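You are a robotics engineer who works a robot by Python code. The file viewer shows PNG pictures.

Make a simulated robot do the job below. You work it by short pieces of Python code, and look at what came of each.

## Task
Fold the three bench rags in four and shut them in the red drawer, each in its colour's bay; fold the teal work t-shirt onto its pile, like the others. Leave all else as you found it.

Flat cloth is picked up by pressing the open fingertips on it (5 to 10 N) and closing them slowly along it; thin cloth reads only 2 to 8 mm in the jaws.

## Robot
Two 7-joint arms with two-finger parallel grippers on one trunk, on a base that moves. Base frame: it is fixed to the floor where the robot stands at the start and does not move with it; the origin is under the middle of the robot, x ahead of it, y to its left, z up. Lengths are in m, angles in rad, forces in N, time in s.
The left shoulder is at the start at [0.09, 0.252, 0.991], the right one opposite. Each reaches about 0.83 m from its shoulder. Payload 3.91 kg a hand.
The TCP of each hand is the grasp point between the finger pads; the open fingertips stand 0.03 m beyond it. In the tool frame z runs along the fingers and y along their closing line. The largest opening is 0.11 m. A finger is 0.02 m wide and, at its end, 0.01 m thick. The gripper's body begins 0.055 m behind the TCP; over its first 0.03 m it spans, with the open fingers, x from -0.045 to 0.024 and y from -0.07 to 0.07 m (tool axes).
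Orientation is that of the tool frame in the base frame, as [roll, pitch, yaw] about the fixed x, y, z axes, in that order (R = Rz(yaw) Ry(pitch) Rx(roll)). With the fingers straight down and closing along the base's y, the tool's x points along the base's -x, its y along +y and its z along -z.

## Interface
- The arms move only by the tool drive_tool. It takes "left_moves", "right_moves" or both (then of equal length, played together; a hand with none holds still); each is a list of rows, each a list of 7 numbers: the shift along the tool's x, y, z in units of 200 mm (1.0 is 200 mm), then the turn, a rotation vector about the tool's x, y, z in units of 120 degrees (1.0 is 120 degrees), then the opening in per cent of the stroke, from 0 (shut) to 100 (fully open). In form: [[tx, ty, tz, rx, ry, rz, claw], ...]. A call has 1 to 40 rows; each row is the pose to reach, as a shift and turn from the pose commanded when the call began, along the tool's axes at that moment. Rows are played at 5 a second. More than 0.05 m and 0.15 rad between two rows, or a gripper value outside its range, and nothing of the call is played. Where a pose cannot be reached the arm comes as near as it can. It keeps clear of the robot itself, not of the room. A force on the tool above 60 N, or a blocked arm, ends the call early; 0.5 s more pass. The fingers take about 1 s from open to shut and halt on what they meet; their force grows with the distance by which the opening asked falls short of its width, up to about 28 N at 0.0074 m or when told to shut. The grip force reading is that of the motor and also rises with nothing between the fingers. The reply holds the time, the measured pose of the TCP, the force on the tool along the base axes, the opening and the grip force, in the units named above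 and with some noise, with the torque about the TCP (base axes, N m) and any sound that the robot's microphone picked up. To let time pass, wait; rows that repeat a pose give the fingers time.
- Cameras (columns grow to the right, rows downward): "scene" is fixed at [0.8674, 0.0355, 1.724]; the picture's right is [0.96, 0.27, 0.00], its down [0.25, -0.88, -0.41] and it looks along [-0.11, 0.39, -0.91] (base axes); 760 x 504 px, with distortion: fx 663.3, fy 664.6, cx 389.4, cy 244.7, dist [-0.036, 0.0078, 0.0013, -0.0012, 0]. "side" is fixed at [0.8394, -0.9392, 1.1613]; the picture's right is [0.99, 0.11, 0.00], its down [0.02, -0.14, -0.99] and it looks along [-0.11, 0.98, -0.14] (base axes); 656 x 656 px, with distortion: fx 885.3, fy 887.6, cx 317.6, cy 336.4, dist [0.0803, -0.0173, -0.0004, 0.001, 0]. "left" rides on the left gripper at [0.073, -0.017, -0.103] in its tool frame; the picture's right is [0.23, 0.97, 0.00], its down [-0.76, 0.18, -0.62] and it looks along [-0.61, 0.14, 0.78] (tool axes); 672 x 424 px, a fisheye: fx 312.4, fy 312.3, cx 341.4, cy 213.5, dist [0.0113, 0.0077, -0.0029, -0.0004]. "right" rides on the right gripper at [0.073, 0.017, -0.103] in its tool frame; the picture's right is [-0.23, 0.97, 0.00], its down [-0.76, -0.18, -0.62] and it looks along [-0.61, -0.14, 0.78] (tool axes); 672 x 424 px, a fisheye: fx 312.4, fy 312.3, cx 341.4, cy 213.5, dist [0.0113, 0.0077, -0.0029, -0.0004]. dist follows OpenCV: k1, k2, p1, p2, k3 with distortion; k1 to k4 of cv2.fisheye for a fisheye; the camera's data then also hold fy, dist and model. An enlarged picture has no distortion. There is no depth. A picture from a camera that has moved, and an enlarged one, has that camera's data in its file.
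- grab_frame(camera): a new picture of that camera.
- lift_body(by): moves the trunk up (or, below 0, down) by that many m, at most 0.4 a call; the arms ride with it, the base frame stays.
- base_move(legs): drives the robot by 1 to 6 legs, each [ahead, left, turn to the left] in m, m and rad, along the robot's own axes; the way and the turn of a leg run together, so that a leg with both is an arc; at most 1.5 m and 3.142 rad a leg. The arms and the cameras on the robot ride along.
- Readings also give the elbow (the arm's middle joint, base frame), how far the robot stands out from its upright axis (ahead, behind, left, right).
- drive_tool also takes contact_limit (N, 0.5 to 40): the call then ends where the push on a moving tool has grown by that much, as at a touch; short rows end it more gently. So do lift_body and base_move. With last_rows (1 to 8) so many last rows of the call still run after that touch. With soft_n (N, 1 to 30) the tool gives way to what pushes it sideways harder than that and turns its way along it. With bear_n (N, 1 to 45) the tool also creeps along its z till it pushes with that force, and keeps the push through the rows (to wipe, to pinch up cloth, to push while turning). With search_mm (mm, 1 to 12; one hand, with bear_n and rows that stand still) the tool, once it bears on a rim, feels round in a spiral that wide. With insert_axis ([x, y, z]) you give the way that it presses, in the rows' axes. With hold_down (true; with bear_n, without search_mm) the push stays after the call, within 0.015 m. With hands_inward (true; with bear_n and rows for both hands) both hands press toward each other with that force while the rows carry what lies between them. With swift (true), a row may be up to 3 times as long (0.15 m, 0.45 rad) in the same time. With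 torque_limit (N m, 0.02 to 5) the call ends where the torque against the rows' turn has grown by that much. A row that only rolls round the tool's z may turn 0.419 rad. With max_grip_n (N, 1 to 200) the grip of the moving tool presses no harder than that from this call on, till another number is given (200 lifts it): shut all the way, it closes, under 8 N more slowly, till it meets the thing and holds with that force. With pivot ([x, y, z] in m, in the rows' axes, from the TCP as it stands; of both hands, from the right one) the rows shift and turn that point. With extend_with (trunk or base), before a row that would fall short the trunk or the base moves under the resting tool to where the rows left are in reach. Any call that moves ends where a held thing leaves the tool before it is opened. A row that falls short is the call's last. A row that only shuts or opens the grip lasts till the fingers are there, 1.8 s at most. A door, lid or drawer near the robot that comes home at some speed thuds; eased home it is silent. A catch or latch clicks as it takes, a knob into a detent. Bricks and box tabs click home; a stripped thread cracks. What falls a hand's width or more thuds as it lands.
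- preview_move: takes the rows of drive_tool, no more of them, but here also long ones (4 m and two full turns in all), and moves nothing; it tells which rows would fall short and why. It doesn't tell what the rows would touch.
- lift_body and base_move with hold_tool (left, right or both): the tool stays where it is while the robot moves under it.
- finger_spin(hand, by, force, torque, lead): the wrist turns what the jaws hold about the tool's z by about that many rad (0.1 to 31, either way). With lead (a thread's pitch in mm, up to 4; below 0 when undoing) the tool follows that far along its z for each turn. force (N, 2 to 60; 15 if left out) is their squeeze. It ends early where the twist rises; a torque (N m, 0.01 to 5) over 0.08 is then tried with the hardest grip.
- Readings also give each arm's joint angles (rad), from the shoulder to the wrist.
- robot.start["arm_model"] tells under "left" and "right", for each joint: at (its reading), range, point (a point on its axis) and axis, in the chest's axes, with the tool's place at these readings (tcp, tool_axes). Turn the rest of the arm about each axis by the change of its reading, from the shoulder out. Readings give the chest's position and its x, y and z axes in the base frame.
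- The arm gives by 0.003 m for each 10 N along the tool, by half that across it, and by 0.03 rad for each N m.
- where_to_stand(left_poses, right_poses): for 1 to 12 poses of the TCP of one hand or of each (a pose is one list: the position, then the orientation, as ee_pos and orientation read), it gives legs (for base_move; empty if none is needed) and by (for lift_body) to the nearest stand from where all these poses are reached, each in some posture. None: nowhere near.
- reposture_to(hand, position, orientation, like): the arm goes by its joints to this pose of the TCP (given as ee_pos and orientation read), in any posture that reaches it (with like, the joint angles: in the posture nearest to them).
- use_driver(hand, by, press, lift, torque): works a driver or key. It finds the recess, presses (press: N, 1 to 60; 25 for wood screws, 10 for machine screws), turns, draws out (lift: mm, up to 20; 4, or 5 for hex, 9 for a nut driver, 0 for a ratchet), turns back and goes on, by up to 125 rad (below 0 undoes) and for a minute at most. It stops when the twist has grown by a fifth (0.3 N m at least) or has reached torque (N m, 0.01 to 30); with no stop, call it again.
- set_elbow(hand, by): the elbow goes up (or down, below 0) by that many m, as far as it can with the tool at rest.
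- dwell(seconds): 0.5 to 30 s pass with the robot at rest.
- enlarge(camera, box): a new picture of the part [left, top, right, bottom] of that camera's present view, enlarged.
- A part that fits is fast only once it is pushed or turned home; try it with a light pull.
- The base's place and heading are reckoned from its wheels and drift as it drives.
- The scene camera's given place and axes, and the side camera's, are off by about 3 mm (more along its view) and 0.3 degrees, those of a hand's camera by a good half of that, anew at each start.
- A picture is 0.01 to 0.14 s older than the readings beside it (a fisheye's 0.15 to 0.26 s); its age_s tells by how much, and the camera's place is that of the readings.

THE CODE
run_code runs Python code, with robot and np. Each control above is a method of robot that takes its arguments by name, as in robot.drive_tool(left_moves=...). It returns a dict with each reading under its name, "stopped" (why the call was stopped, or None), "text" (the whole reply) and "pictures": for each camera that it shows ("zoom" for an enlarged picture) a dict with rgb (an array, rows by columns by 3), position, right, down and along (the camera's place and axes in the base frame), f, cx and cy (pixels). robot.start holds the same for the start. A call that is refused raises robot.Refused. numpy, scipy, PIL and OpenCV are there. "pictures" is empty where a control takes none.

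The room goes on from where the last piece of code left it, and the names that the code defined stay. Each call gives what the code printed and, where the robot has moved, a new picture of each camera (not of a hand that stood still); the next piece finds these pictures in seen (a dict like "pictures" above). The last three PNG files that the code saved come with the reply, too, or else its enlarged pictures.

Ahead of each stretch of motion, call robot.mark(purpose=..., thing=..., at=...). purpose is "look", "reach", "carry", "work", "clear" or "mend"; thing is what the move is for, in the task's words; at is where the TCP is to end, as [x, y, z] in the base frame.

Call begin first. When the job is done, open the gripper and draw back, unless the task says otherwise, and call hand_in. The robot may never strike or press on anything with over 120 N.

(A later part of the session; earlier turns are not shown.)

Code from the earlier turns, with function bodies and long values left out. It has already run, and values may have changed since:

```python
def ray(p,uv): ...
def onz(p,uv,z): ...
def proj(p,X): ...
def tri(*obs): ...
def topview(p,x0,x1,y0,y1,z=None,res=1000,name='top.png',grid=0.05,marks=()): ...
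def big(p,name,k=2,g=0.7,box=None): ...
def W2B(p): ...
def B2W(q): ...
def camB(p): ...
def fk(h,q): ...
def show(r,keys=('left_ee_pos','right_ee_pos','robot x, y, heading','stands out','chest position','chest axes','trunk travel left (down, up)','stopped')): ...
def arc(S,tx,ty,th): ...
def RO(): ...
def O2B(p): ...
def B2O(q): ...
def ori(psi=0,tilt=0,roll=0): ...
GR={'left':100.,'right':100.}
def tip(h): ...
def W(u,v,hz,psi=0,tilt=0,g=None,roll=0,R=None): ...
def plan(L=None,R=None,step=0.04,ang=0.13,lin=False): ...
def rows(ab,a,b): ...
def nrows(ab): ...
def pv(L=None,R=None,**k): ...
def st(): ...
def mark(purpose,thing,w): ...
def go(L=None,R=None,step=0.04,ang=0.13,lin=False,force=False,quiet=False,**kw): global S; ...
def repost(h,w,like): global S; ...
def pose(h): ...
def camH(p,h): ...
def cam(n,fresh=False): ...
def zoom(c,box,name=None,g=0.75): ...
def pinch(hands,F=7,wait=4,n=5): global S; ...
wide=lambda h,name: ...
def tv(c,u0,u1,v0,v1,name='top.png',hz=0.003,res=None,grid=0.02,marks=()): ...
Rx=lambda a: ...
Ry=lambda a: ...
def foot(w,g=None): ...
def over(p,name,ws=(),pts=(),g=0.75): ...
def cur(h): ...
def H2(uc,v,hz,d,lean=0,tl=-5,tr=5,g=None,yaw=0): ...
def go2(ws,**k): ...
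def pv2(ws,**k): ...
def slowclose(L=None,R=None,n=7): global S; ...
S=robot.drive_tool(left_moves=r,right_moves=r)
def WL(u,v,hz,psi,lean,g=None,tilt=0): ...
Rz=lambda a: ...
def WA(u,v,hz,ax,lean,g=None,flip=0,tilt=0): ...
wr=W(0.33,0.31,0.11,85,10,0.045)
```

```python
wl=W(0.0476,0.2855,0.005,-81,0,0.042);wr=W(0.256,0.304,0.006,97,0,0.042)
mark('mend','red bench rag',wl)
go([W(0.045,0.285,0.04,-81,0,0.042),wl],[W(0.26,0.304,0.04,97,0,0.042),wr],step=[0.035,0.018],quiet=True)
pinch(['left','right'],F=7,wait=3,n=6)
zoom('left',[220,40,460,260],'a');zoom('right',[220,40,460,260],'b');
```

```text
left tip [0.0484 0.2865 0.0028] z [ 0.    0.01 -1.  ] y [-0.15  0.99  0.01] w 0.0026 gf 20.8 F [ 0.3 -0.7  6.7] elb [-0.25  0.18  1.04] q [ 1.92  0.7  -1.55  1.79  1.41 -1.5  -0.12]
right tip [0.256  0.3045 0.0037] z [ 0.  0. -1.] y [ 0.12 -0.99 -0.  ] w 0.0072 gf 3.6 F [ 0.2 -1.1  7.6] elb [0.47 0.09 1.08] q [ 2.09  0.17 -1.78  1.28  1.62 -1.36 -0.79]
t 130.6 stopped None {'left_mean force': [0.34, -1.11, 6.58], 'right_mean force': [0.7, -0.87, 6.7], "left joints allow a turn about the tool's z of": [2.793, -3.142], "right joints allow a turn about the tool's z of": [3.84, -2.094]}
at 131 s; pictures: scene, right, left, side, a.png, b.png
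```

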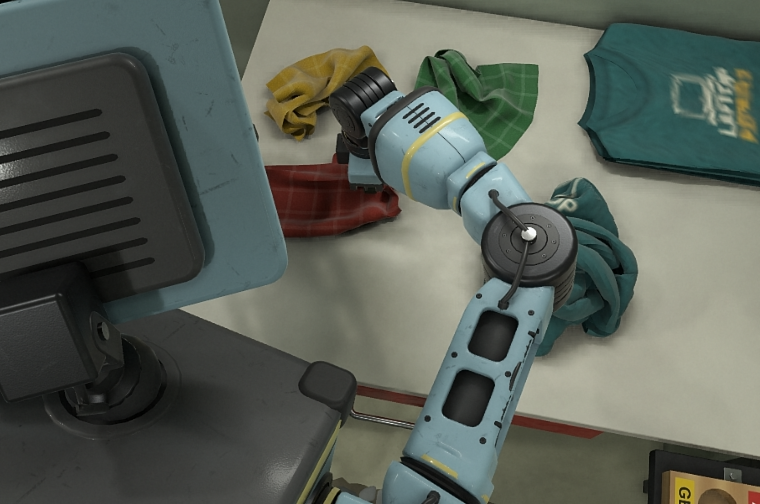

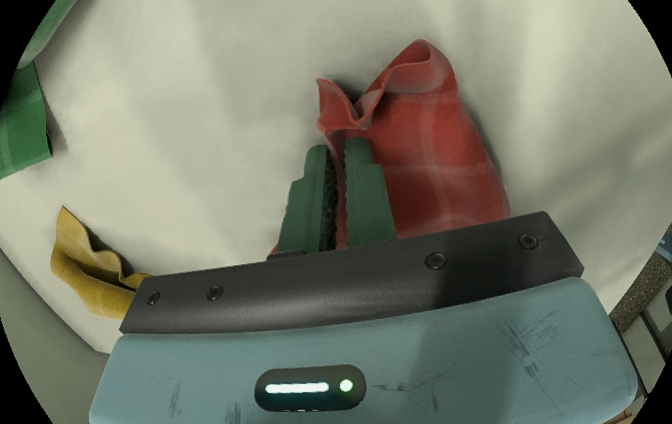

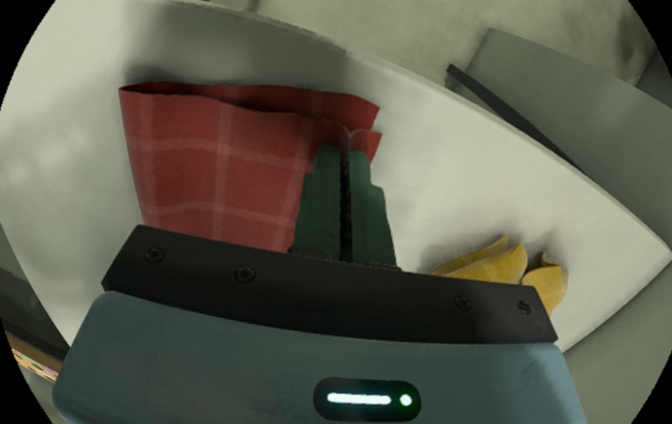

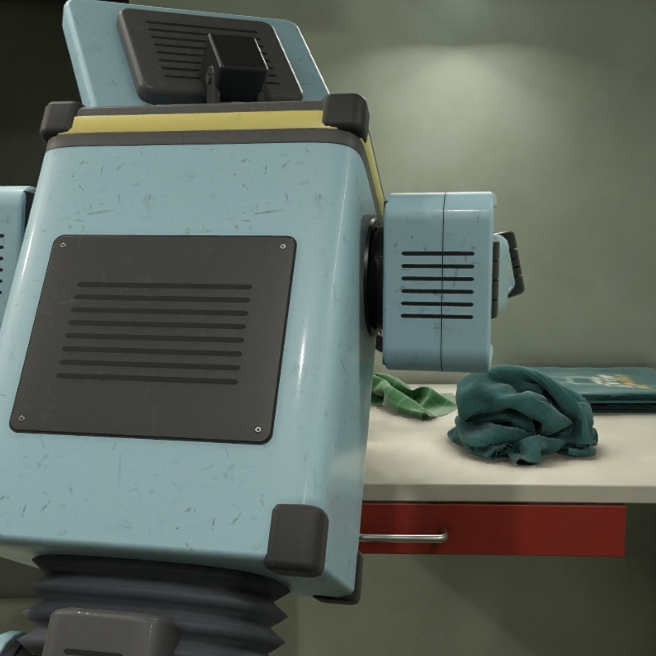

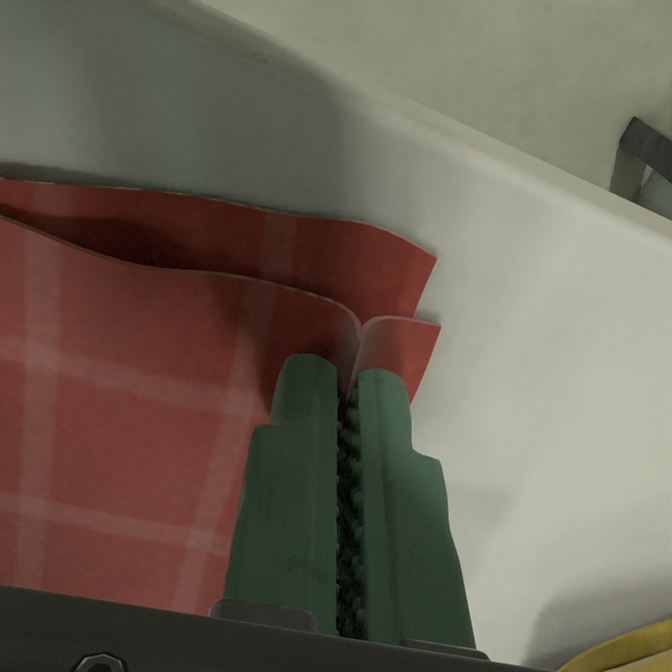

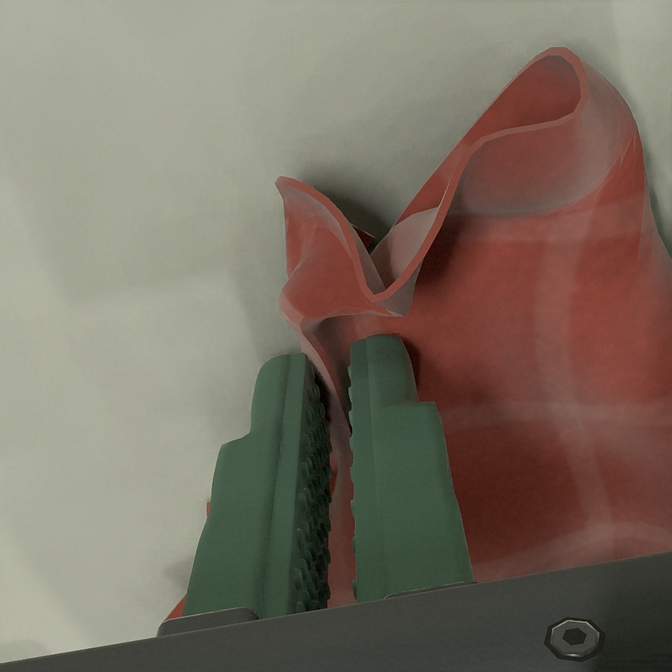

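```python
def pinch(hands,F=7,wait=3,n=4):
    global S
    kw={}
    for h in hands:
        g=GR[h];kw[h+'_moves']=[[0]*6+[g]]*wait+[[0]*6+[float(x)] for x in np.linspace(g,14,n+1)[1:]]+[[0]*7]*2
    S=robot.drive_tool(**kw,bear_n=F)
    for h in hands: GR[h]=0.
    st()
S=robot.drive_tool(right_moves=[[0]*6+[12],[0]*7,[0]*7]);st()
if S['right_finger_force']>10:
    ws=[H2(0.15,0.275,0.08,0.208,8,0,0,yaw=4),H2(0.12,0.275,0.19,0.208,22,0,0),H2(0.095,0.30,0.29,0.208,40,0,0)]
    mark('mend','red bench rag',ws[-1][0])
    go2(ws,step=0.03)
    zoom('left',[100,10,440,280],'a');zoom('right',[240,10,580,280],'b');
```

```text
left tip [0.0484 0.2866 0.0028] z [ 0.    0.01 -1.  ] y [-0.15  0.99  0.01] w 0.0026 gf 20.8 F [-0.  -1.2  7.3] elb [-0.25  0.18  1.04] q [ 1.92  0.7  -1.55  1.79  1.41 -1.5  -0.12]
right tip [0.2561 0.3048 0.0042] z [ 0.    0.01 -1.  ] y [ 0.12 -0.99 -0.01] w 0.0041 gf 27.8 F [ 0.6 -0.3  2.7] elb [0.47 0.09 1.08] q [ 2.09  0.17 -1.78  1.28  1.61 -1.37 -0.79]
t 133.1 stopped None {'left_mean force': [0.11, -1.31, 7.08], 'right_mean force': [0.56, -0.56, 2.34], "right joints allow a turn about the tool's z of": [3.84, -2.094]}
left tip [-0.0086  0.301   0.2868] z [-0.    0.64 -0.77] y [0.   0.77 0.64] w 0.0026 gf 20.8 F [ 1.1 -2.3  1.8] elb [-0.31  0.13  1.16] q [ 2.4   0.91 -1.34  2.19  1.29 -1.77 -0.17]
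right tip [0.1997 0.3016 0.2867] z [-0.    0.64 -0.77] y [-0.01 -0.77 -0.64] w 0.0038 gf 27.8 F [ 0.5 -0.5  0. ] elb [0.48 0.05 1.24] q [ 2.57  0.24 -1.61  1.75  1.36 -1.4  -0.21]
t 135.6 stopped None {"left joints allow a turn about the tool's z of": [2.793, -3.142], "right joints allow a turn about the tool's z of": [3.491, -2.793]}
at 138 s; pictures: scene, right, left, side, a.png, b.png
```

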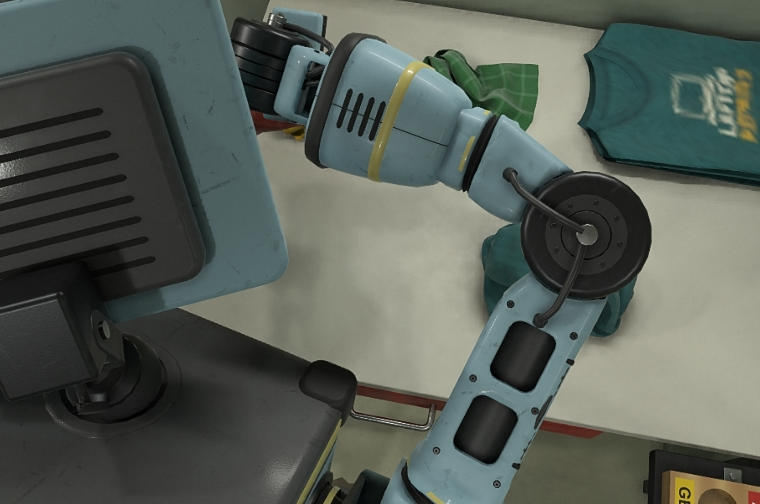

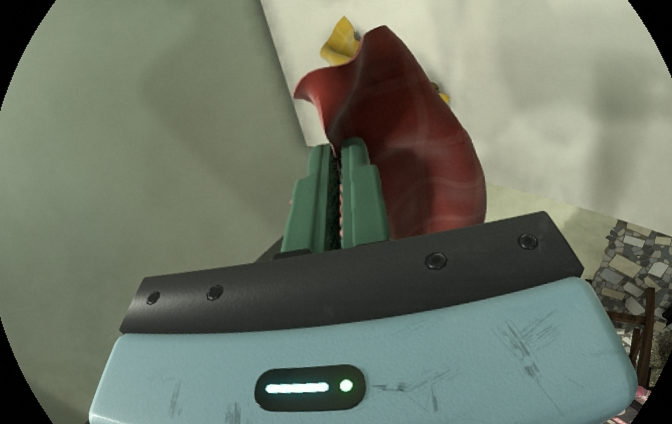

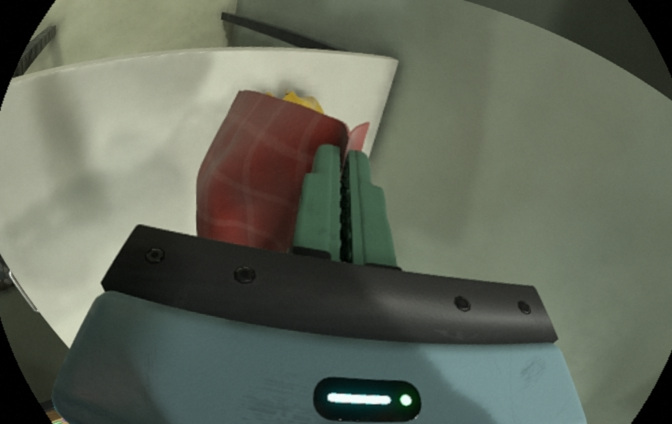

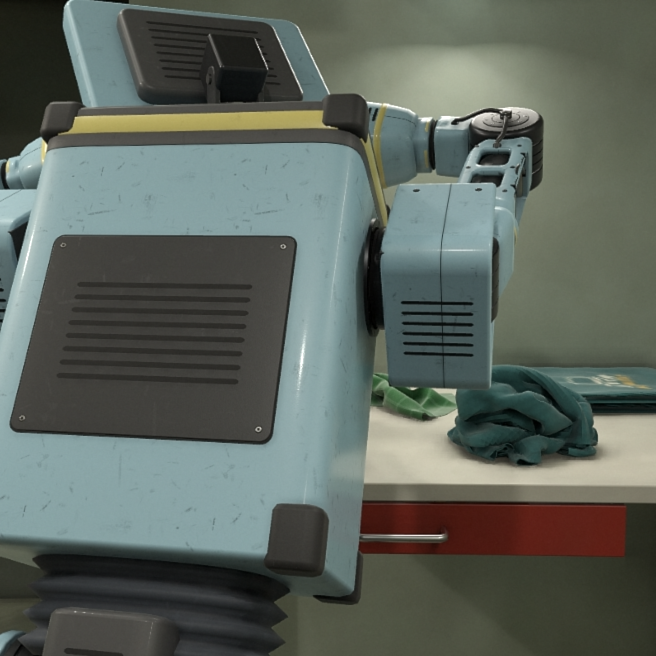

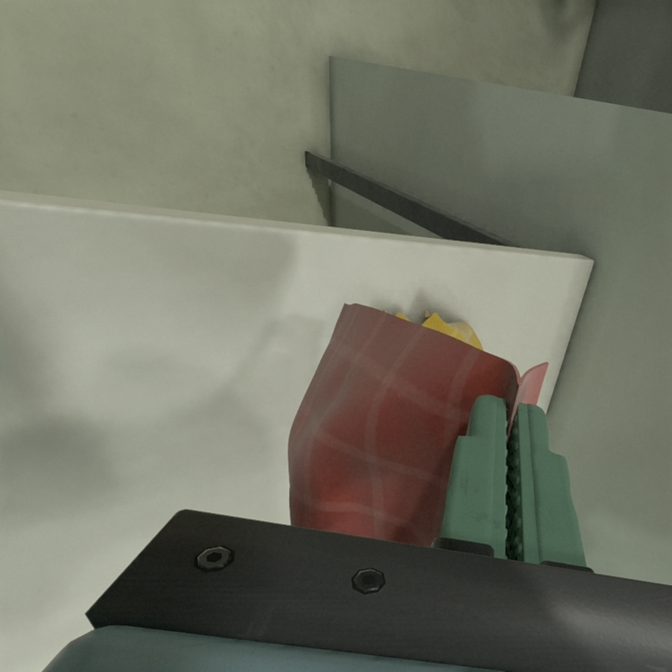

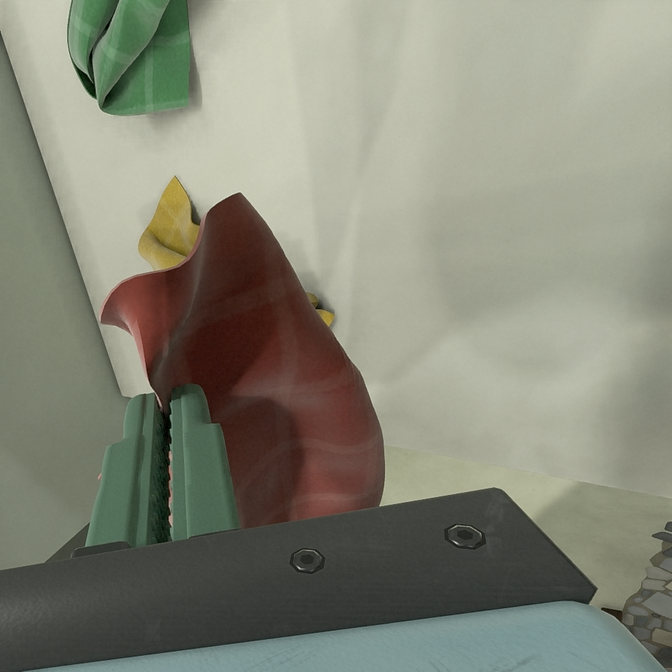

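```python
wide('left','a');wide('right','b');zoom('right',[260,0,460,260],'c');
```

```text
at 138 s; pictures: a.png, b.png, c.png
```

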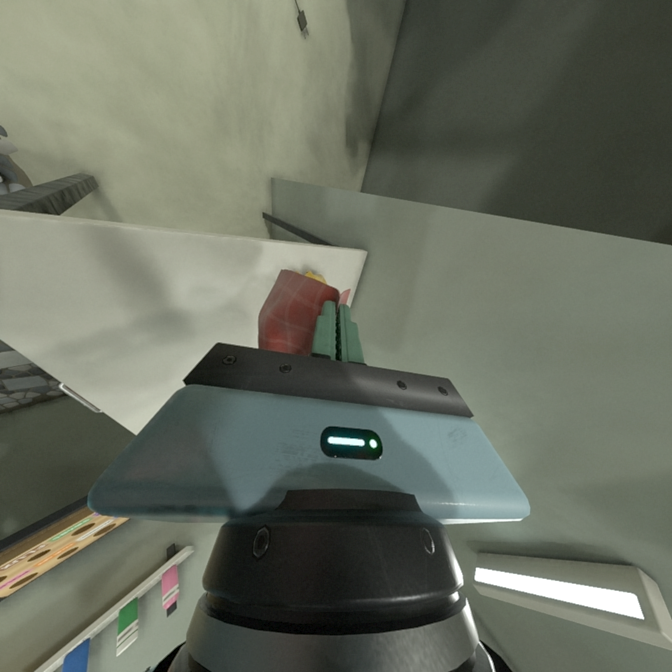

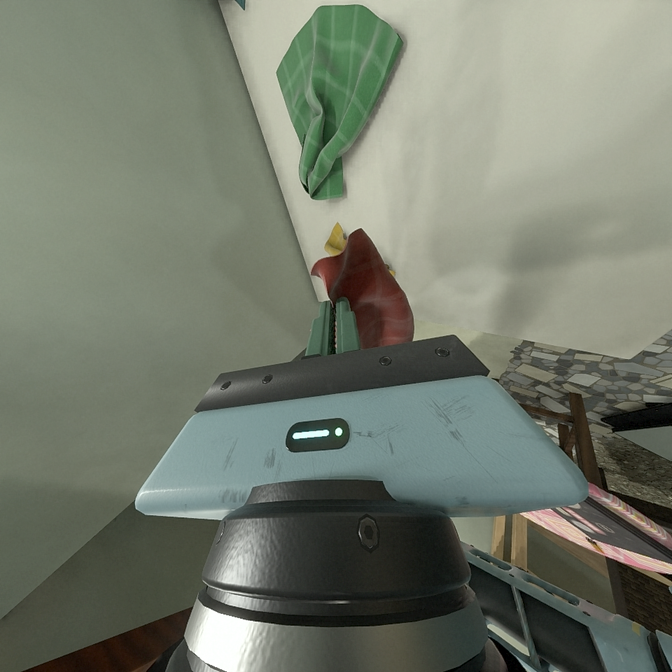

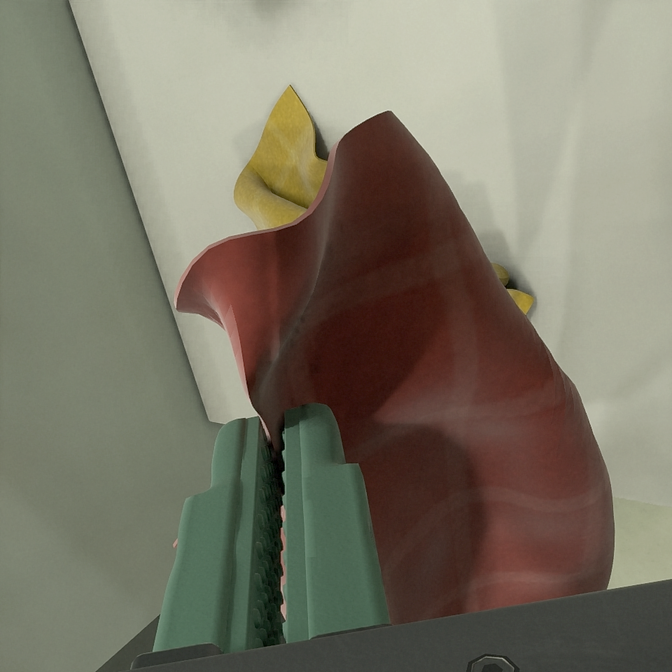

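```python
ws=[H2(0.11,0.25,0.22,0.208,0,12,12)]
mark('look','red bench rag',ws[-1][0])
go2(ws,step=0.03)
zoom('left',[200,10,500,280],'a');zoom('right',[200,10,500,280],'b');
```

```text
left tip [0.0065 0.249  0.2206] z [ 0.21  0.   -0.98] y [0. 1. 0.] w 0.0026 gf 20.3 F [ 1.6 -2.5  1.8] elb [-0.32  0.14  1.13] q [ 2.2   0.93 -1.26  1.95  1.85 -1.7  -0.29]
right tip [0.2138 0.2491 0.2199] z [-0.21 -0.   -0.98] y [-0. -1.  0.] w 0.0038 gf 28.5 F [ 0.2 -0.4  0.3] elb [0.5  0.07 1.18] q [ 2.35  0.28 -1.49  1.49  1.91 -1.56 -0.52]
t 140.0 stopped None {"left joints allow a turn about the tool's z of": [2.618, -3.316], "right joints allow a turn about the tool's z of": [4.014, -2.443]}
at 141 s; pictures: scene, right, left, side, a.png, b.png
```

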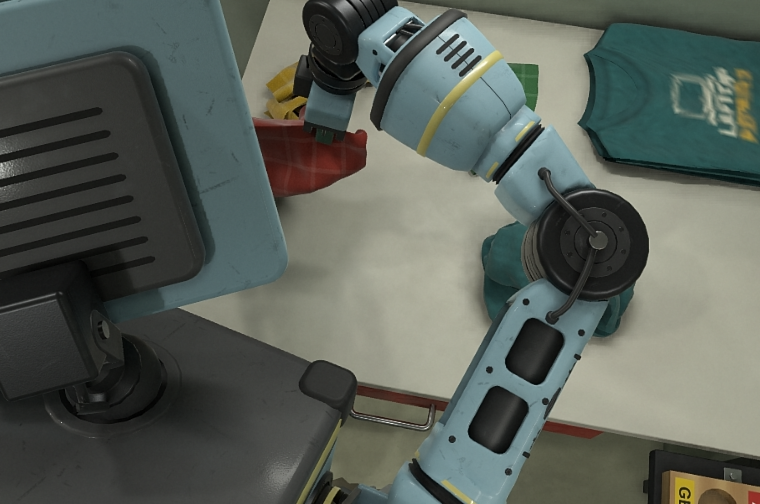

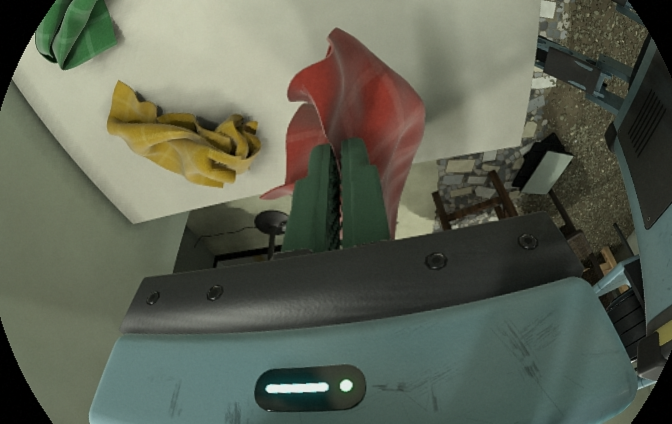

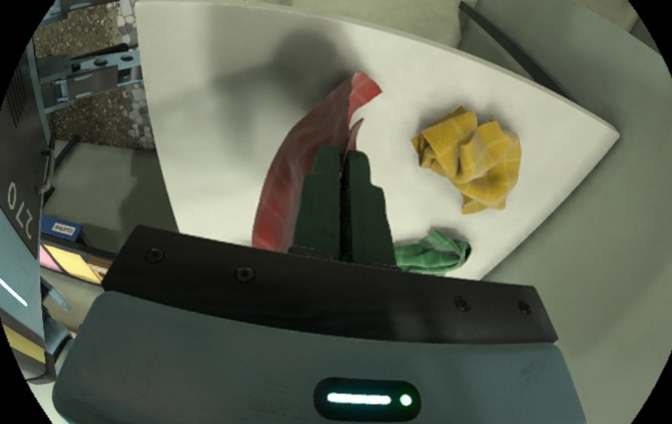

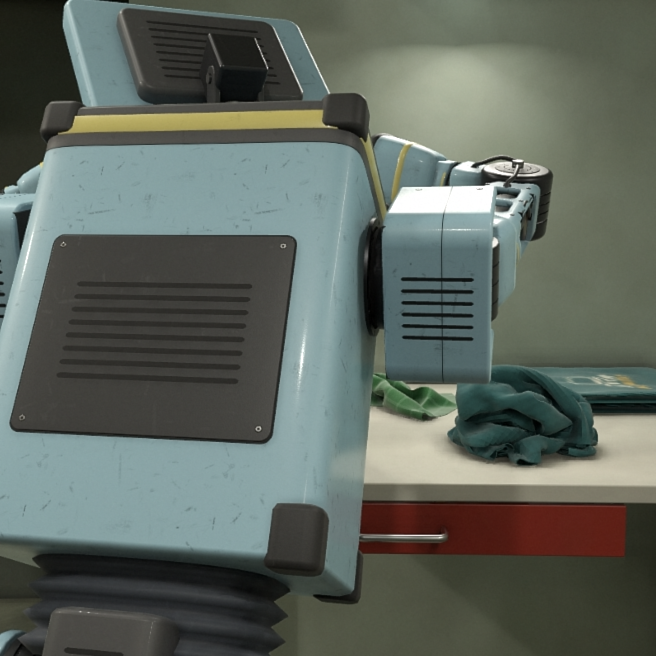

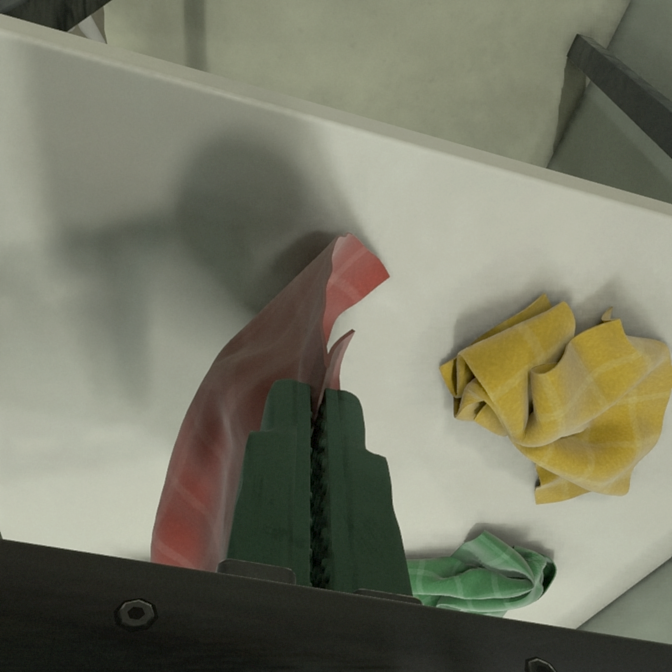

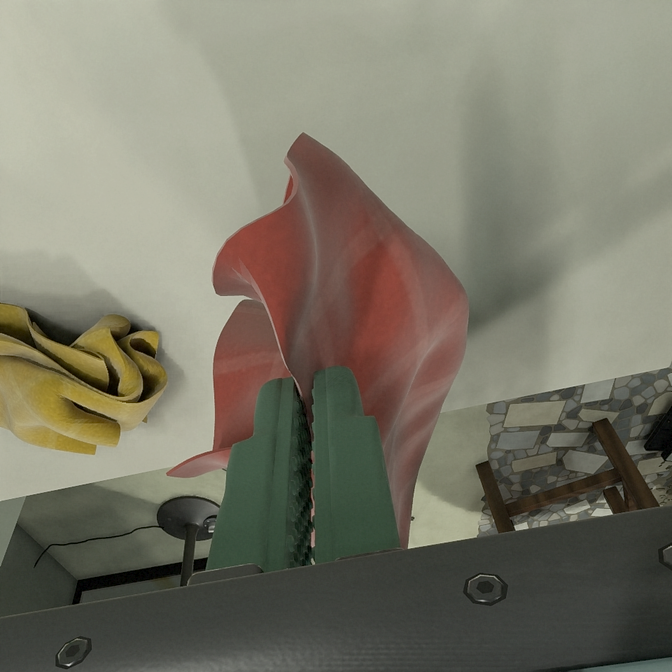

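```python
wl=W(0.17,0.27,0.31,R=Rx(35)@ori(-90,10));wr=W(0.40,0.22,0.17,80,30,0.045)
mark('mend','red bench rag',wl)
go([W(0.02,0.25,0.235,R=Rx(5)@ori(-90,12)),W(0.07,0.26,0.28,R=Rx(20)@ori(-90,12)),wl],[W(0.225,0.25,0.225,90,12,0.04),W(0.32,0.24,0.22,85,20,0.045),wr],step=[0.006,0.035,0.03])
zoom('right',[200,10,520,290],'a');zoom('scene',[220,30,420,280],'b');wide('right','c');
```

```text
left tip [0.1699 0.2715 0.3092] z [ 0.17  0.56 -0.81] y [-0.    0.82  0.57] w 0.0026 gf 20.6 F [ 1.3 -2.8  1.9] elb [-0.18  0.18  1.21] q [ 2.46  0.46 -1.36  1.94  1.38 -1.68  0.04]
right tip [0.4011 0.2208 0.1704] z [-0.49  0.09 -0.87] y [-0.17 -0.99 -0.01] w 0.0444 gf 0.1 F [ 0.3 -0.5  0.2] elb [ 0.66 -0.06  1.1 ] q [ 2.12  0.92 -1.4   1.77  1.97 -1.36 -0.76]
t 143.6 stopped None {"left joints allow a turn about the tool's z of": [2.967, -2.967], "right joints allow a turn about the tool's z of": [4.189, -2.269]}
at 146 s; pictures: scene, right, left, side, a.png, b.png, c.png
```

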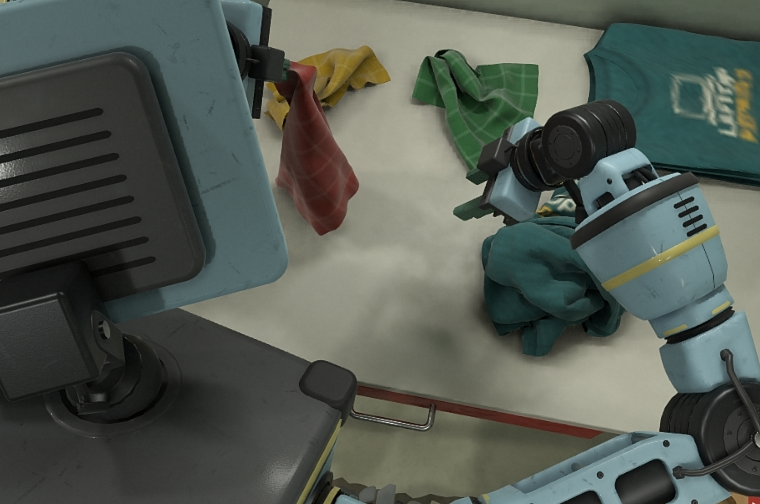

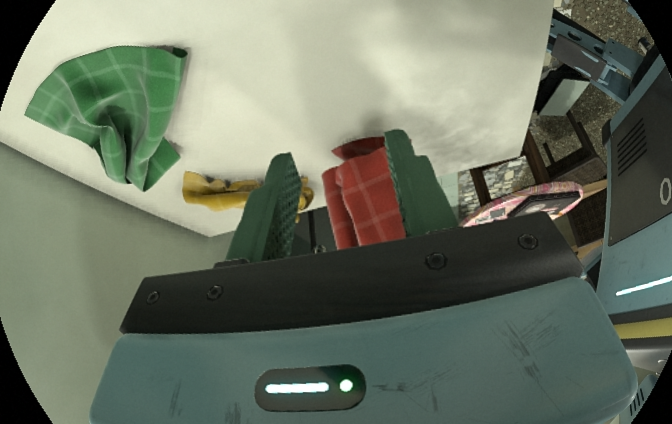

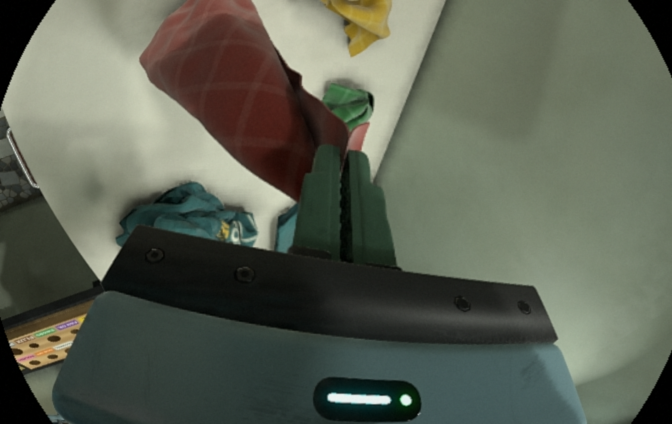

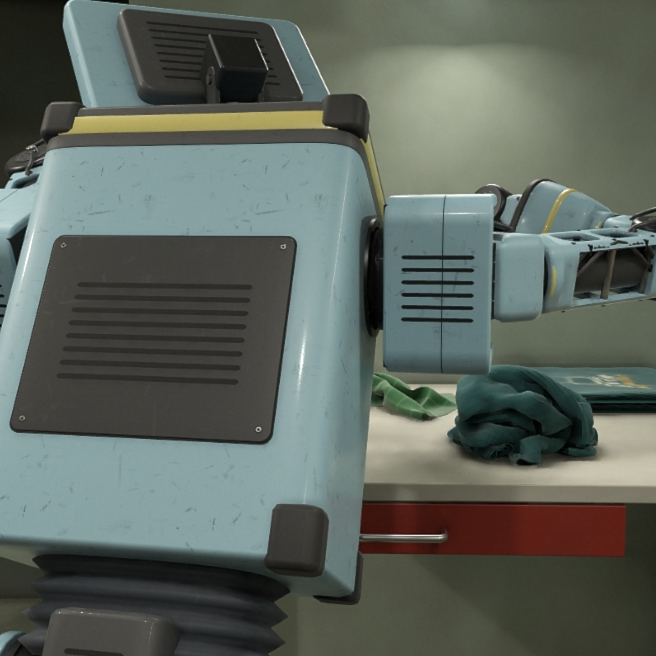

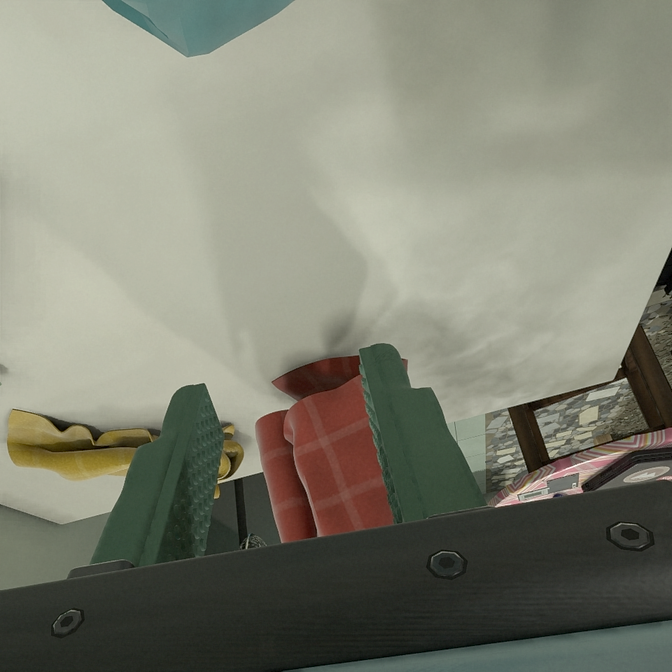

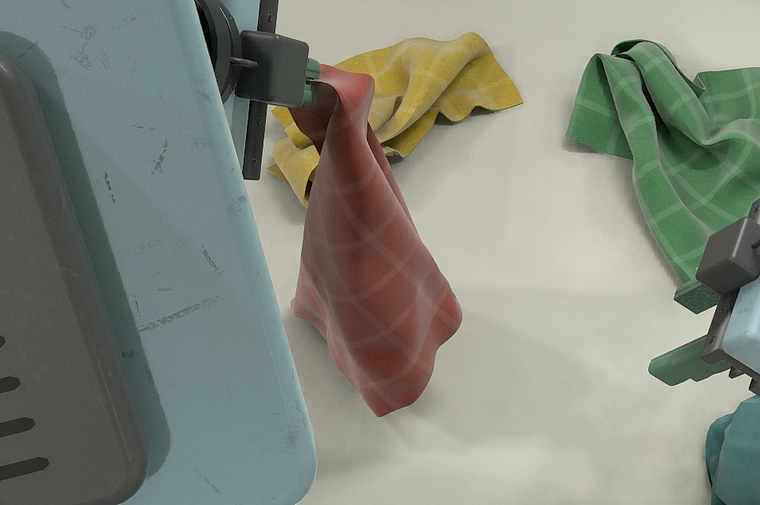

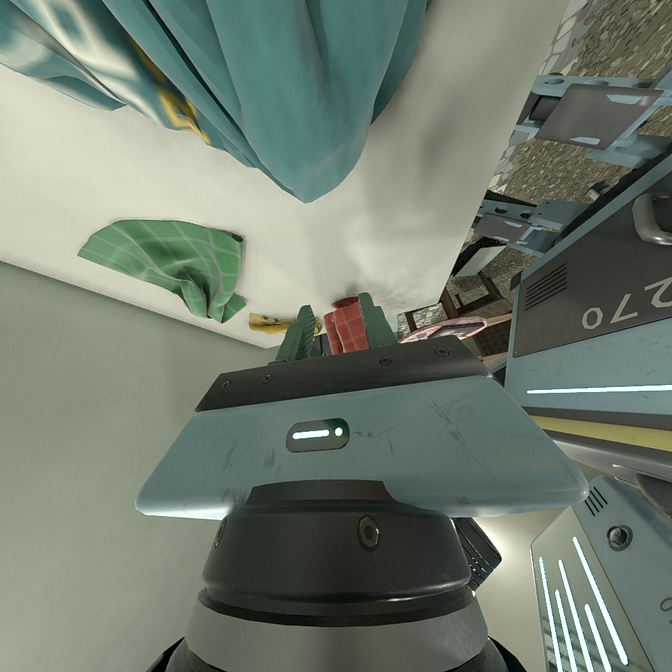

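```python
wl=W(0.07,0.075,0.035,-100,0);wr=W(0.36,0.22,0.15,80,15,0.042)
mark('mend','red bench rag',wl)
go([W(0.125,0.17,0.18,R=Rx(12)@ori(-95,5)),wl],[wr,wr],step=0.025)
tv('right',0.0,0.40,0.02,0.40,'a.png');tv('scene',0.0,0.40,0.02,0.40,'b.png');
```

```text
left tip [0.0681 0.0746 0.0351] z [-0. -0. -1.] y [ 0.18  0.98 -0.  ] w 0.0026 gf 20.9 F [ 0.7 -2.3  2. ] elb [-0.23  0.19  1.06] q [ 1.98  0.64 -1.61  2.46  1.42 -1.58  0.27]
right tip [0.3595 0.2199 0.1501] z [-0.25  0.04 -0.97] y [-0.18 -0.98  0.  ] w 0.0415 gf 0.1 F [ 0.5 -0.6  0.6] elb [ 0.62 -0.01  1.13] q [ 2.22  0.74 -1.53  1.8   1.82 -1.45 -0.52]
t 149.5 stopped None {"left joints allow a turn about the tool's z of": [3.316, -2.793], "right joints allow a turn about the tool's z of": [4.014, -2.443]}
at 150 s; pictures: scene, right, left, side, a.png, b.png
```

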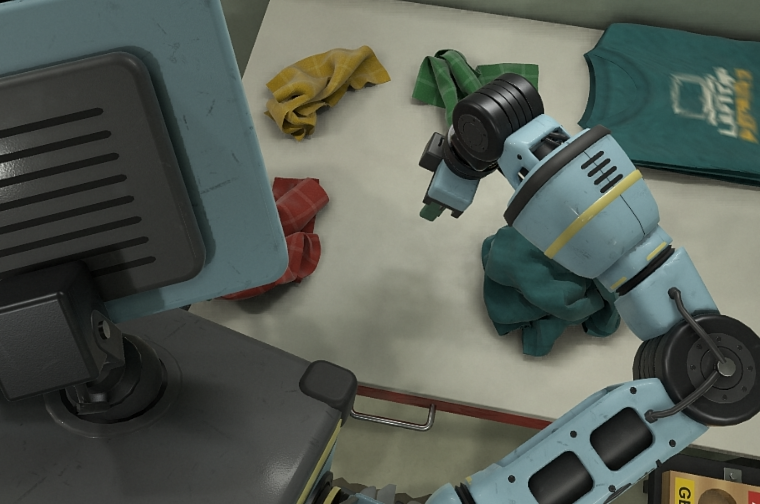

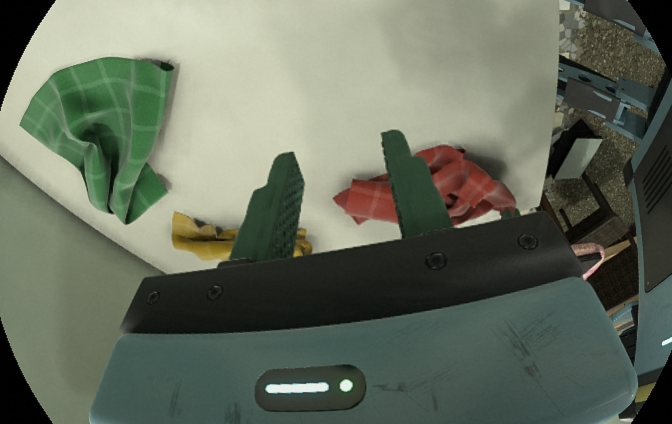

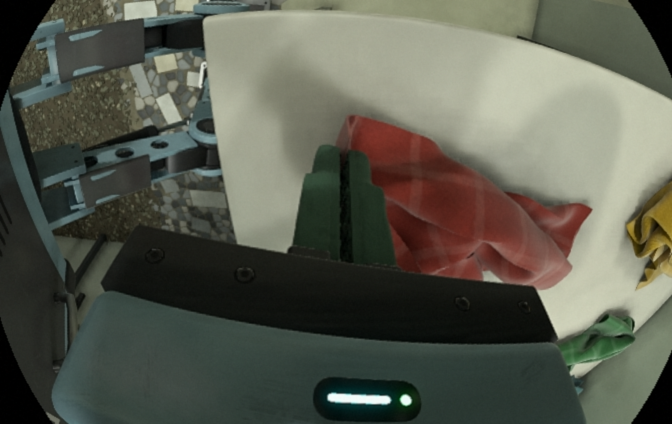

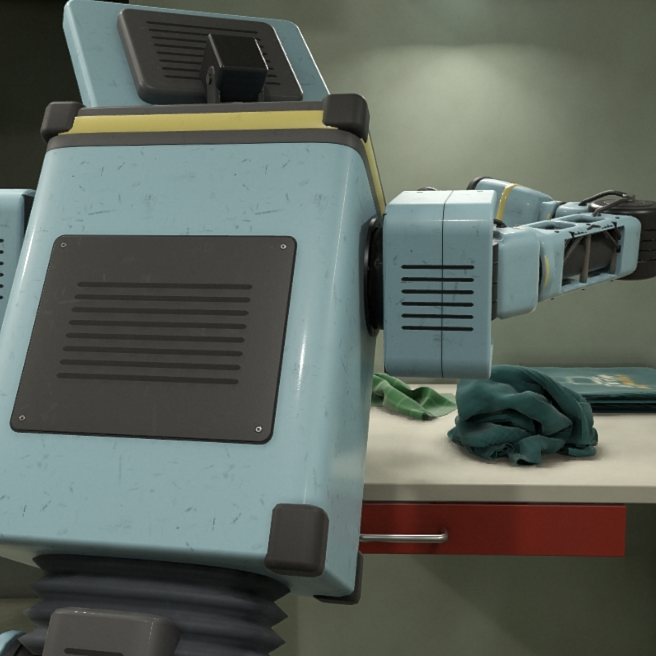

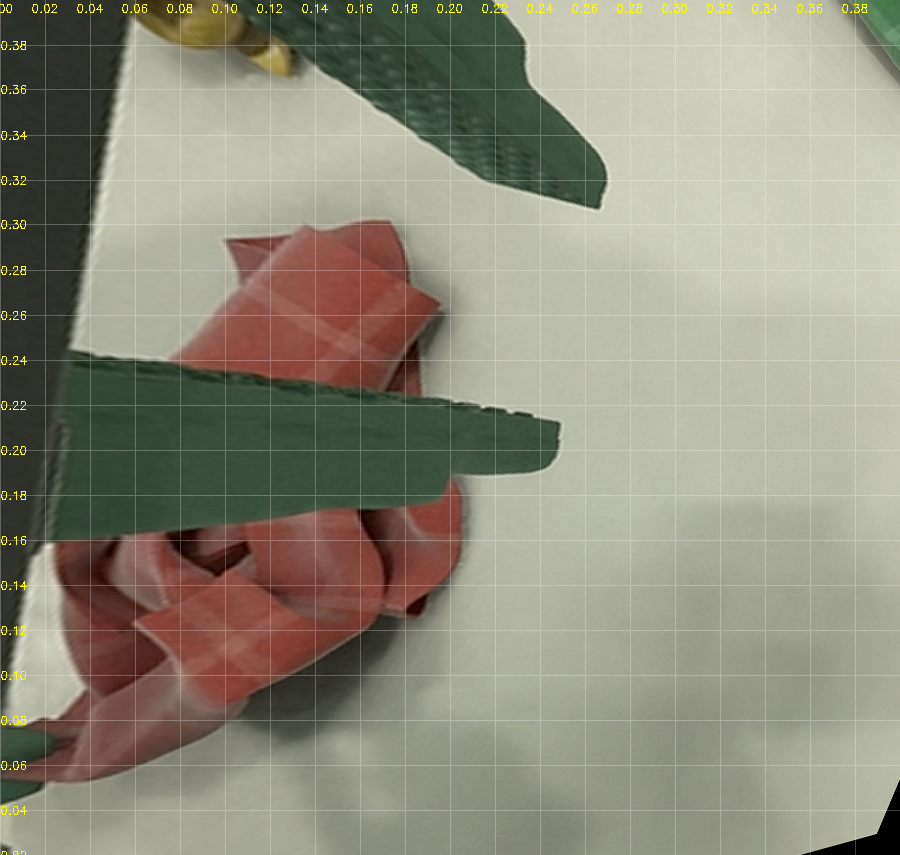

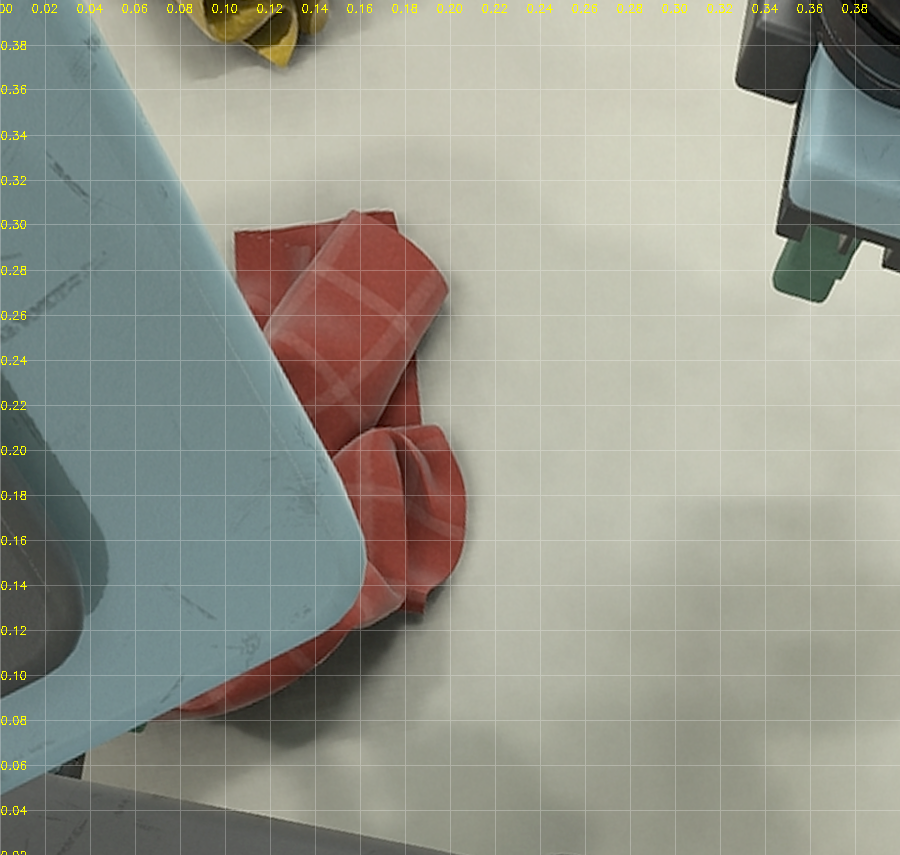

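```python
zoom('left',[330,90,600,300],'a');zoom('right',[320,110,540,250],'b');zoom('scene',[260,165,345,300],'c');
```

```text
at 150 s; pictures: a.png, b.png, c.png
```

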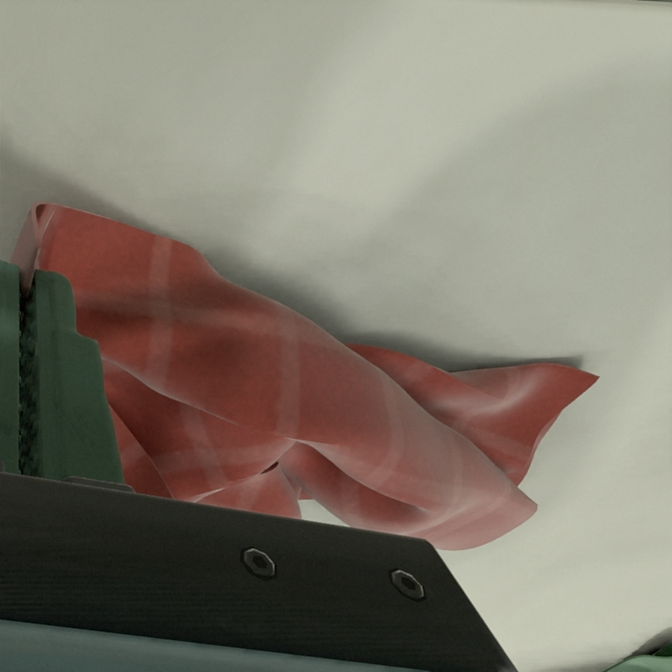

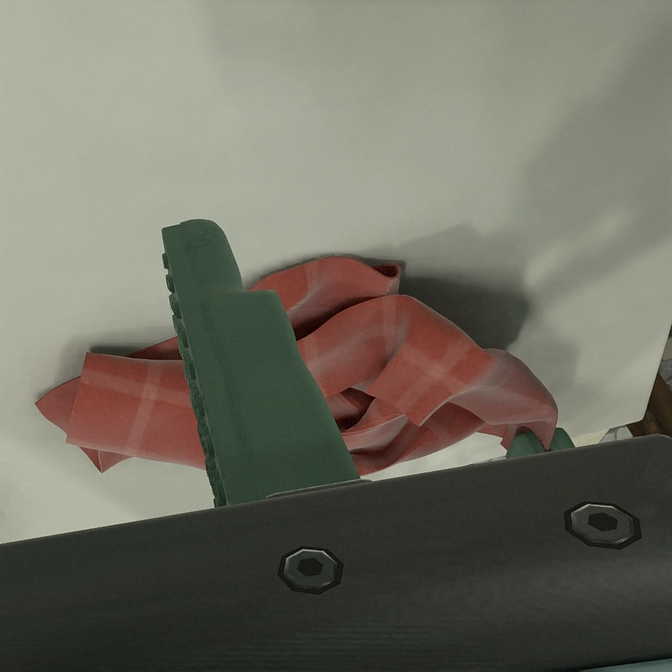

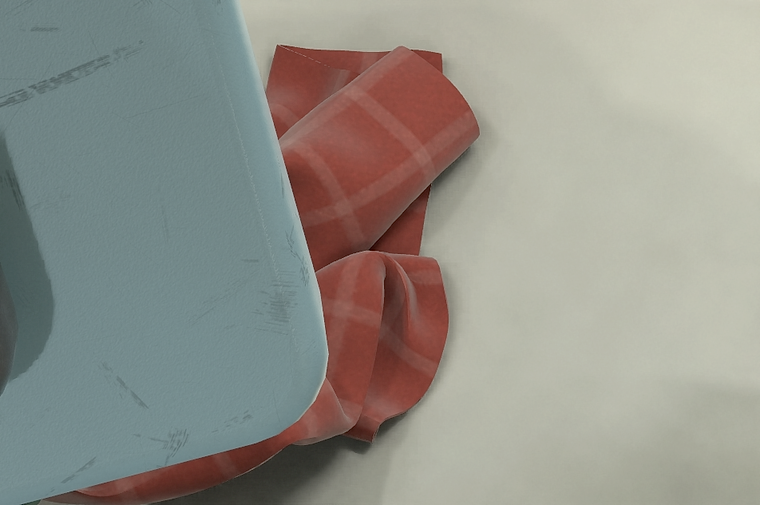

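```python
wl=W(-0.085,0.135,0.03,-90,0);wr=W(0.27,0.2,0.13,80,10,0.042)
mark('mend','red bench rag',wl)
go([W(0.0,0.10,0.035,-95,0),wl],[wr,wr],step=0.022)
tv('right',-0.1,0.30,0.02,0.40,'a.png');tv('left',-0.1,0.30,0.02,0.40,'b.png');zoom('right',[250,60,520,260],'c');
```

```text
left tip [-0.0844  0.135   0.0298] z [-0.01  0.   -1.  ] y [-0.  1.  0.] w 0.0026 gf 21.0 F [ 0.4 -2.8  1.7] elb [-0.4   0.06  1.07] q [ 1.96  1.26 -1.6   2.47  1.41 -1.51 -0.15]
right tip [0.2703 0.2003 0.1302] z [-0.17  0.04 -0.98] y [-0.18 -0.98 -0.  ] w 0.0415 gf 0.0 F [ 0.7 -0.7  0.3] elb [0.57 0.04 1.13] q [ 2.22  0.52 -1.56  1.87  1.74 -1.43 -0.24]
t 151.9 stopped None {"left joints allow a turn about the tool's z of": [2.793, -3.142], "right joints allow a turn about the tool's z of": [3.316, -2.618]}
at 152 s; pictures: scene, right, left, side, a.png, b.png, c.png
```

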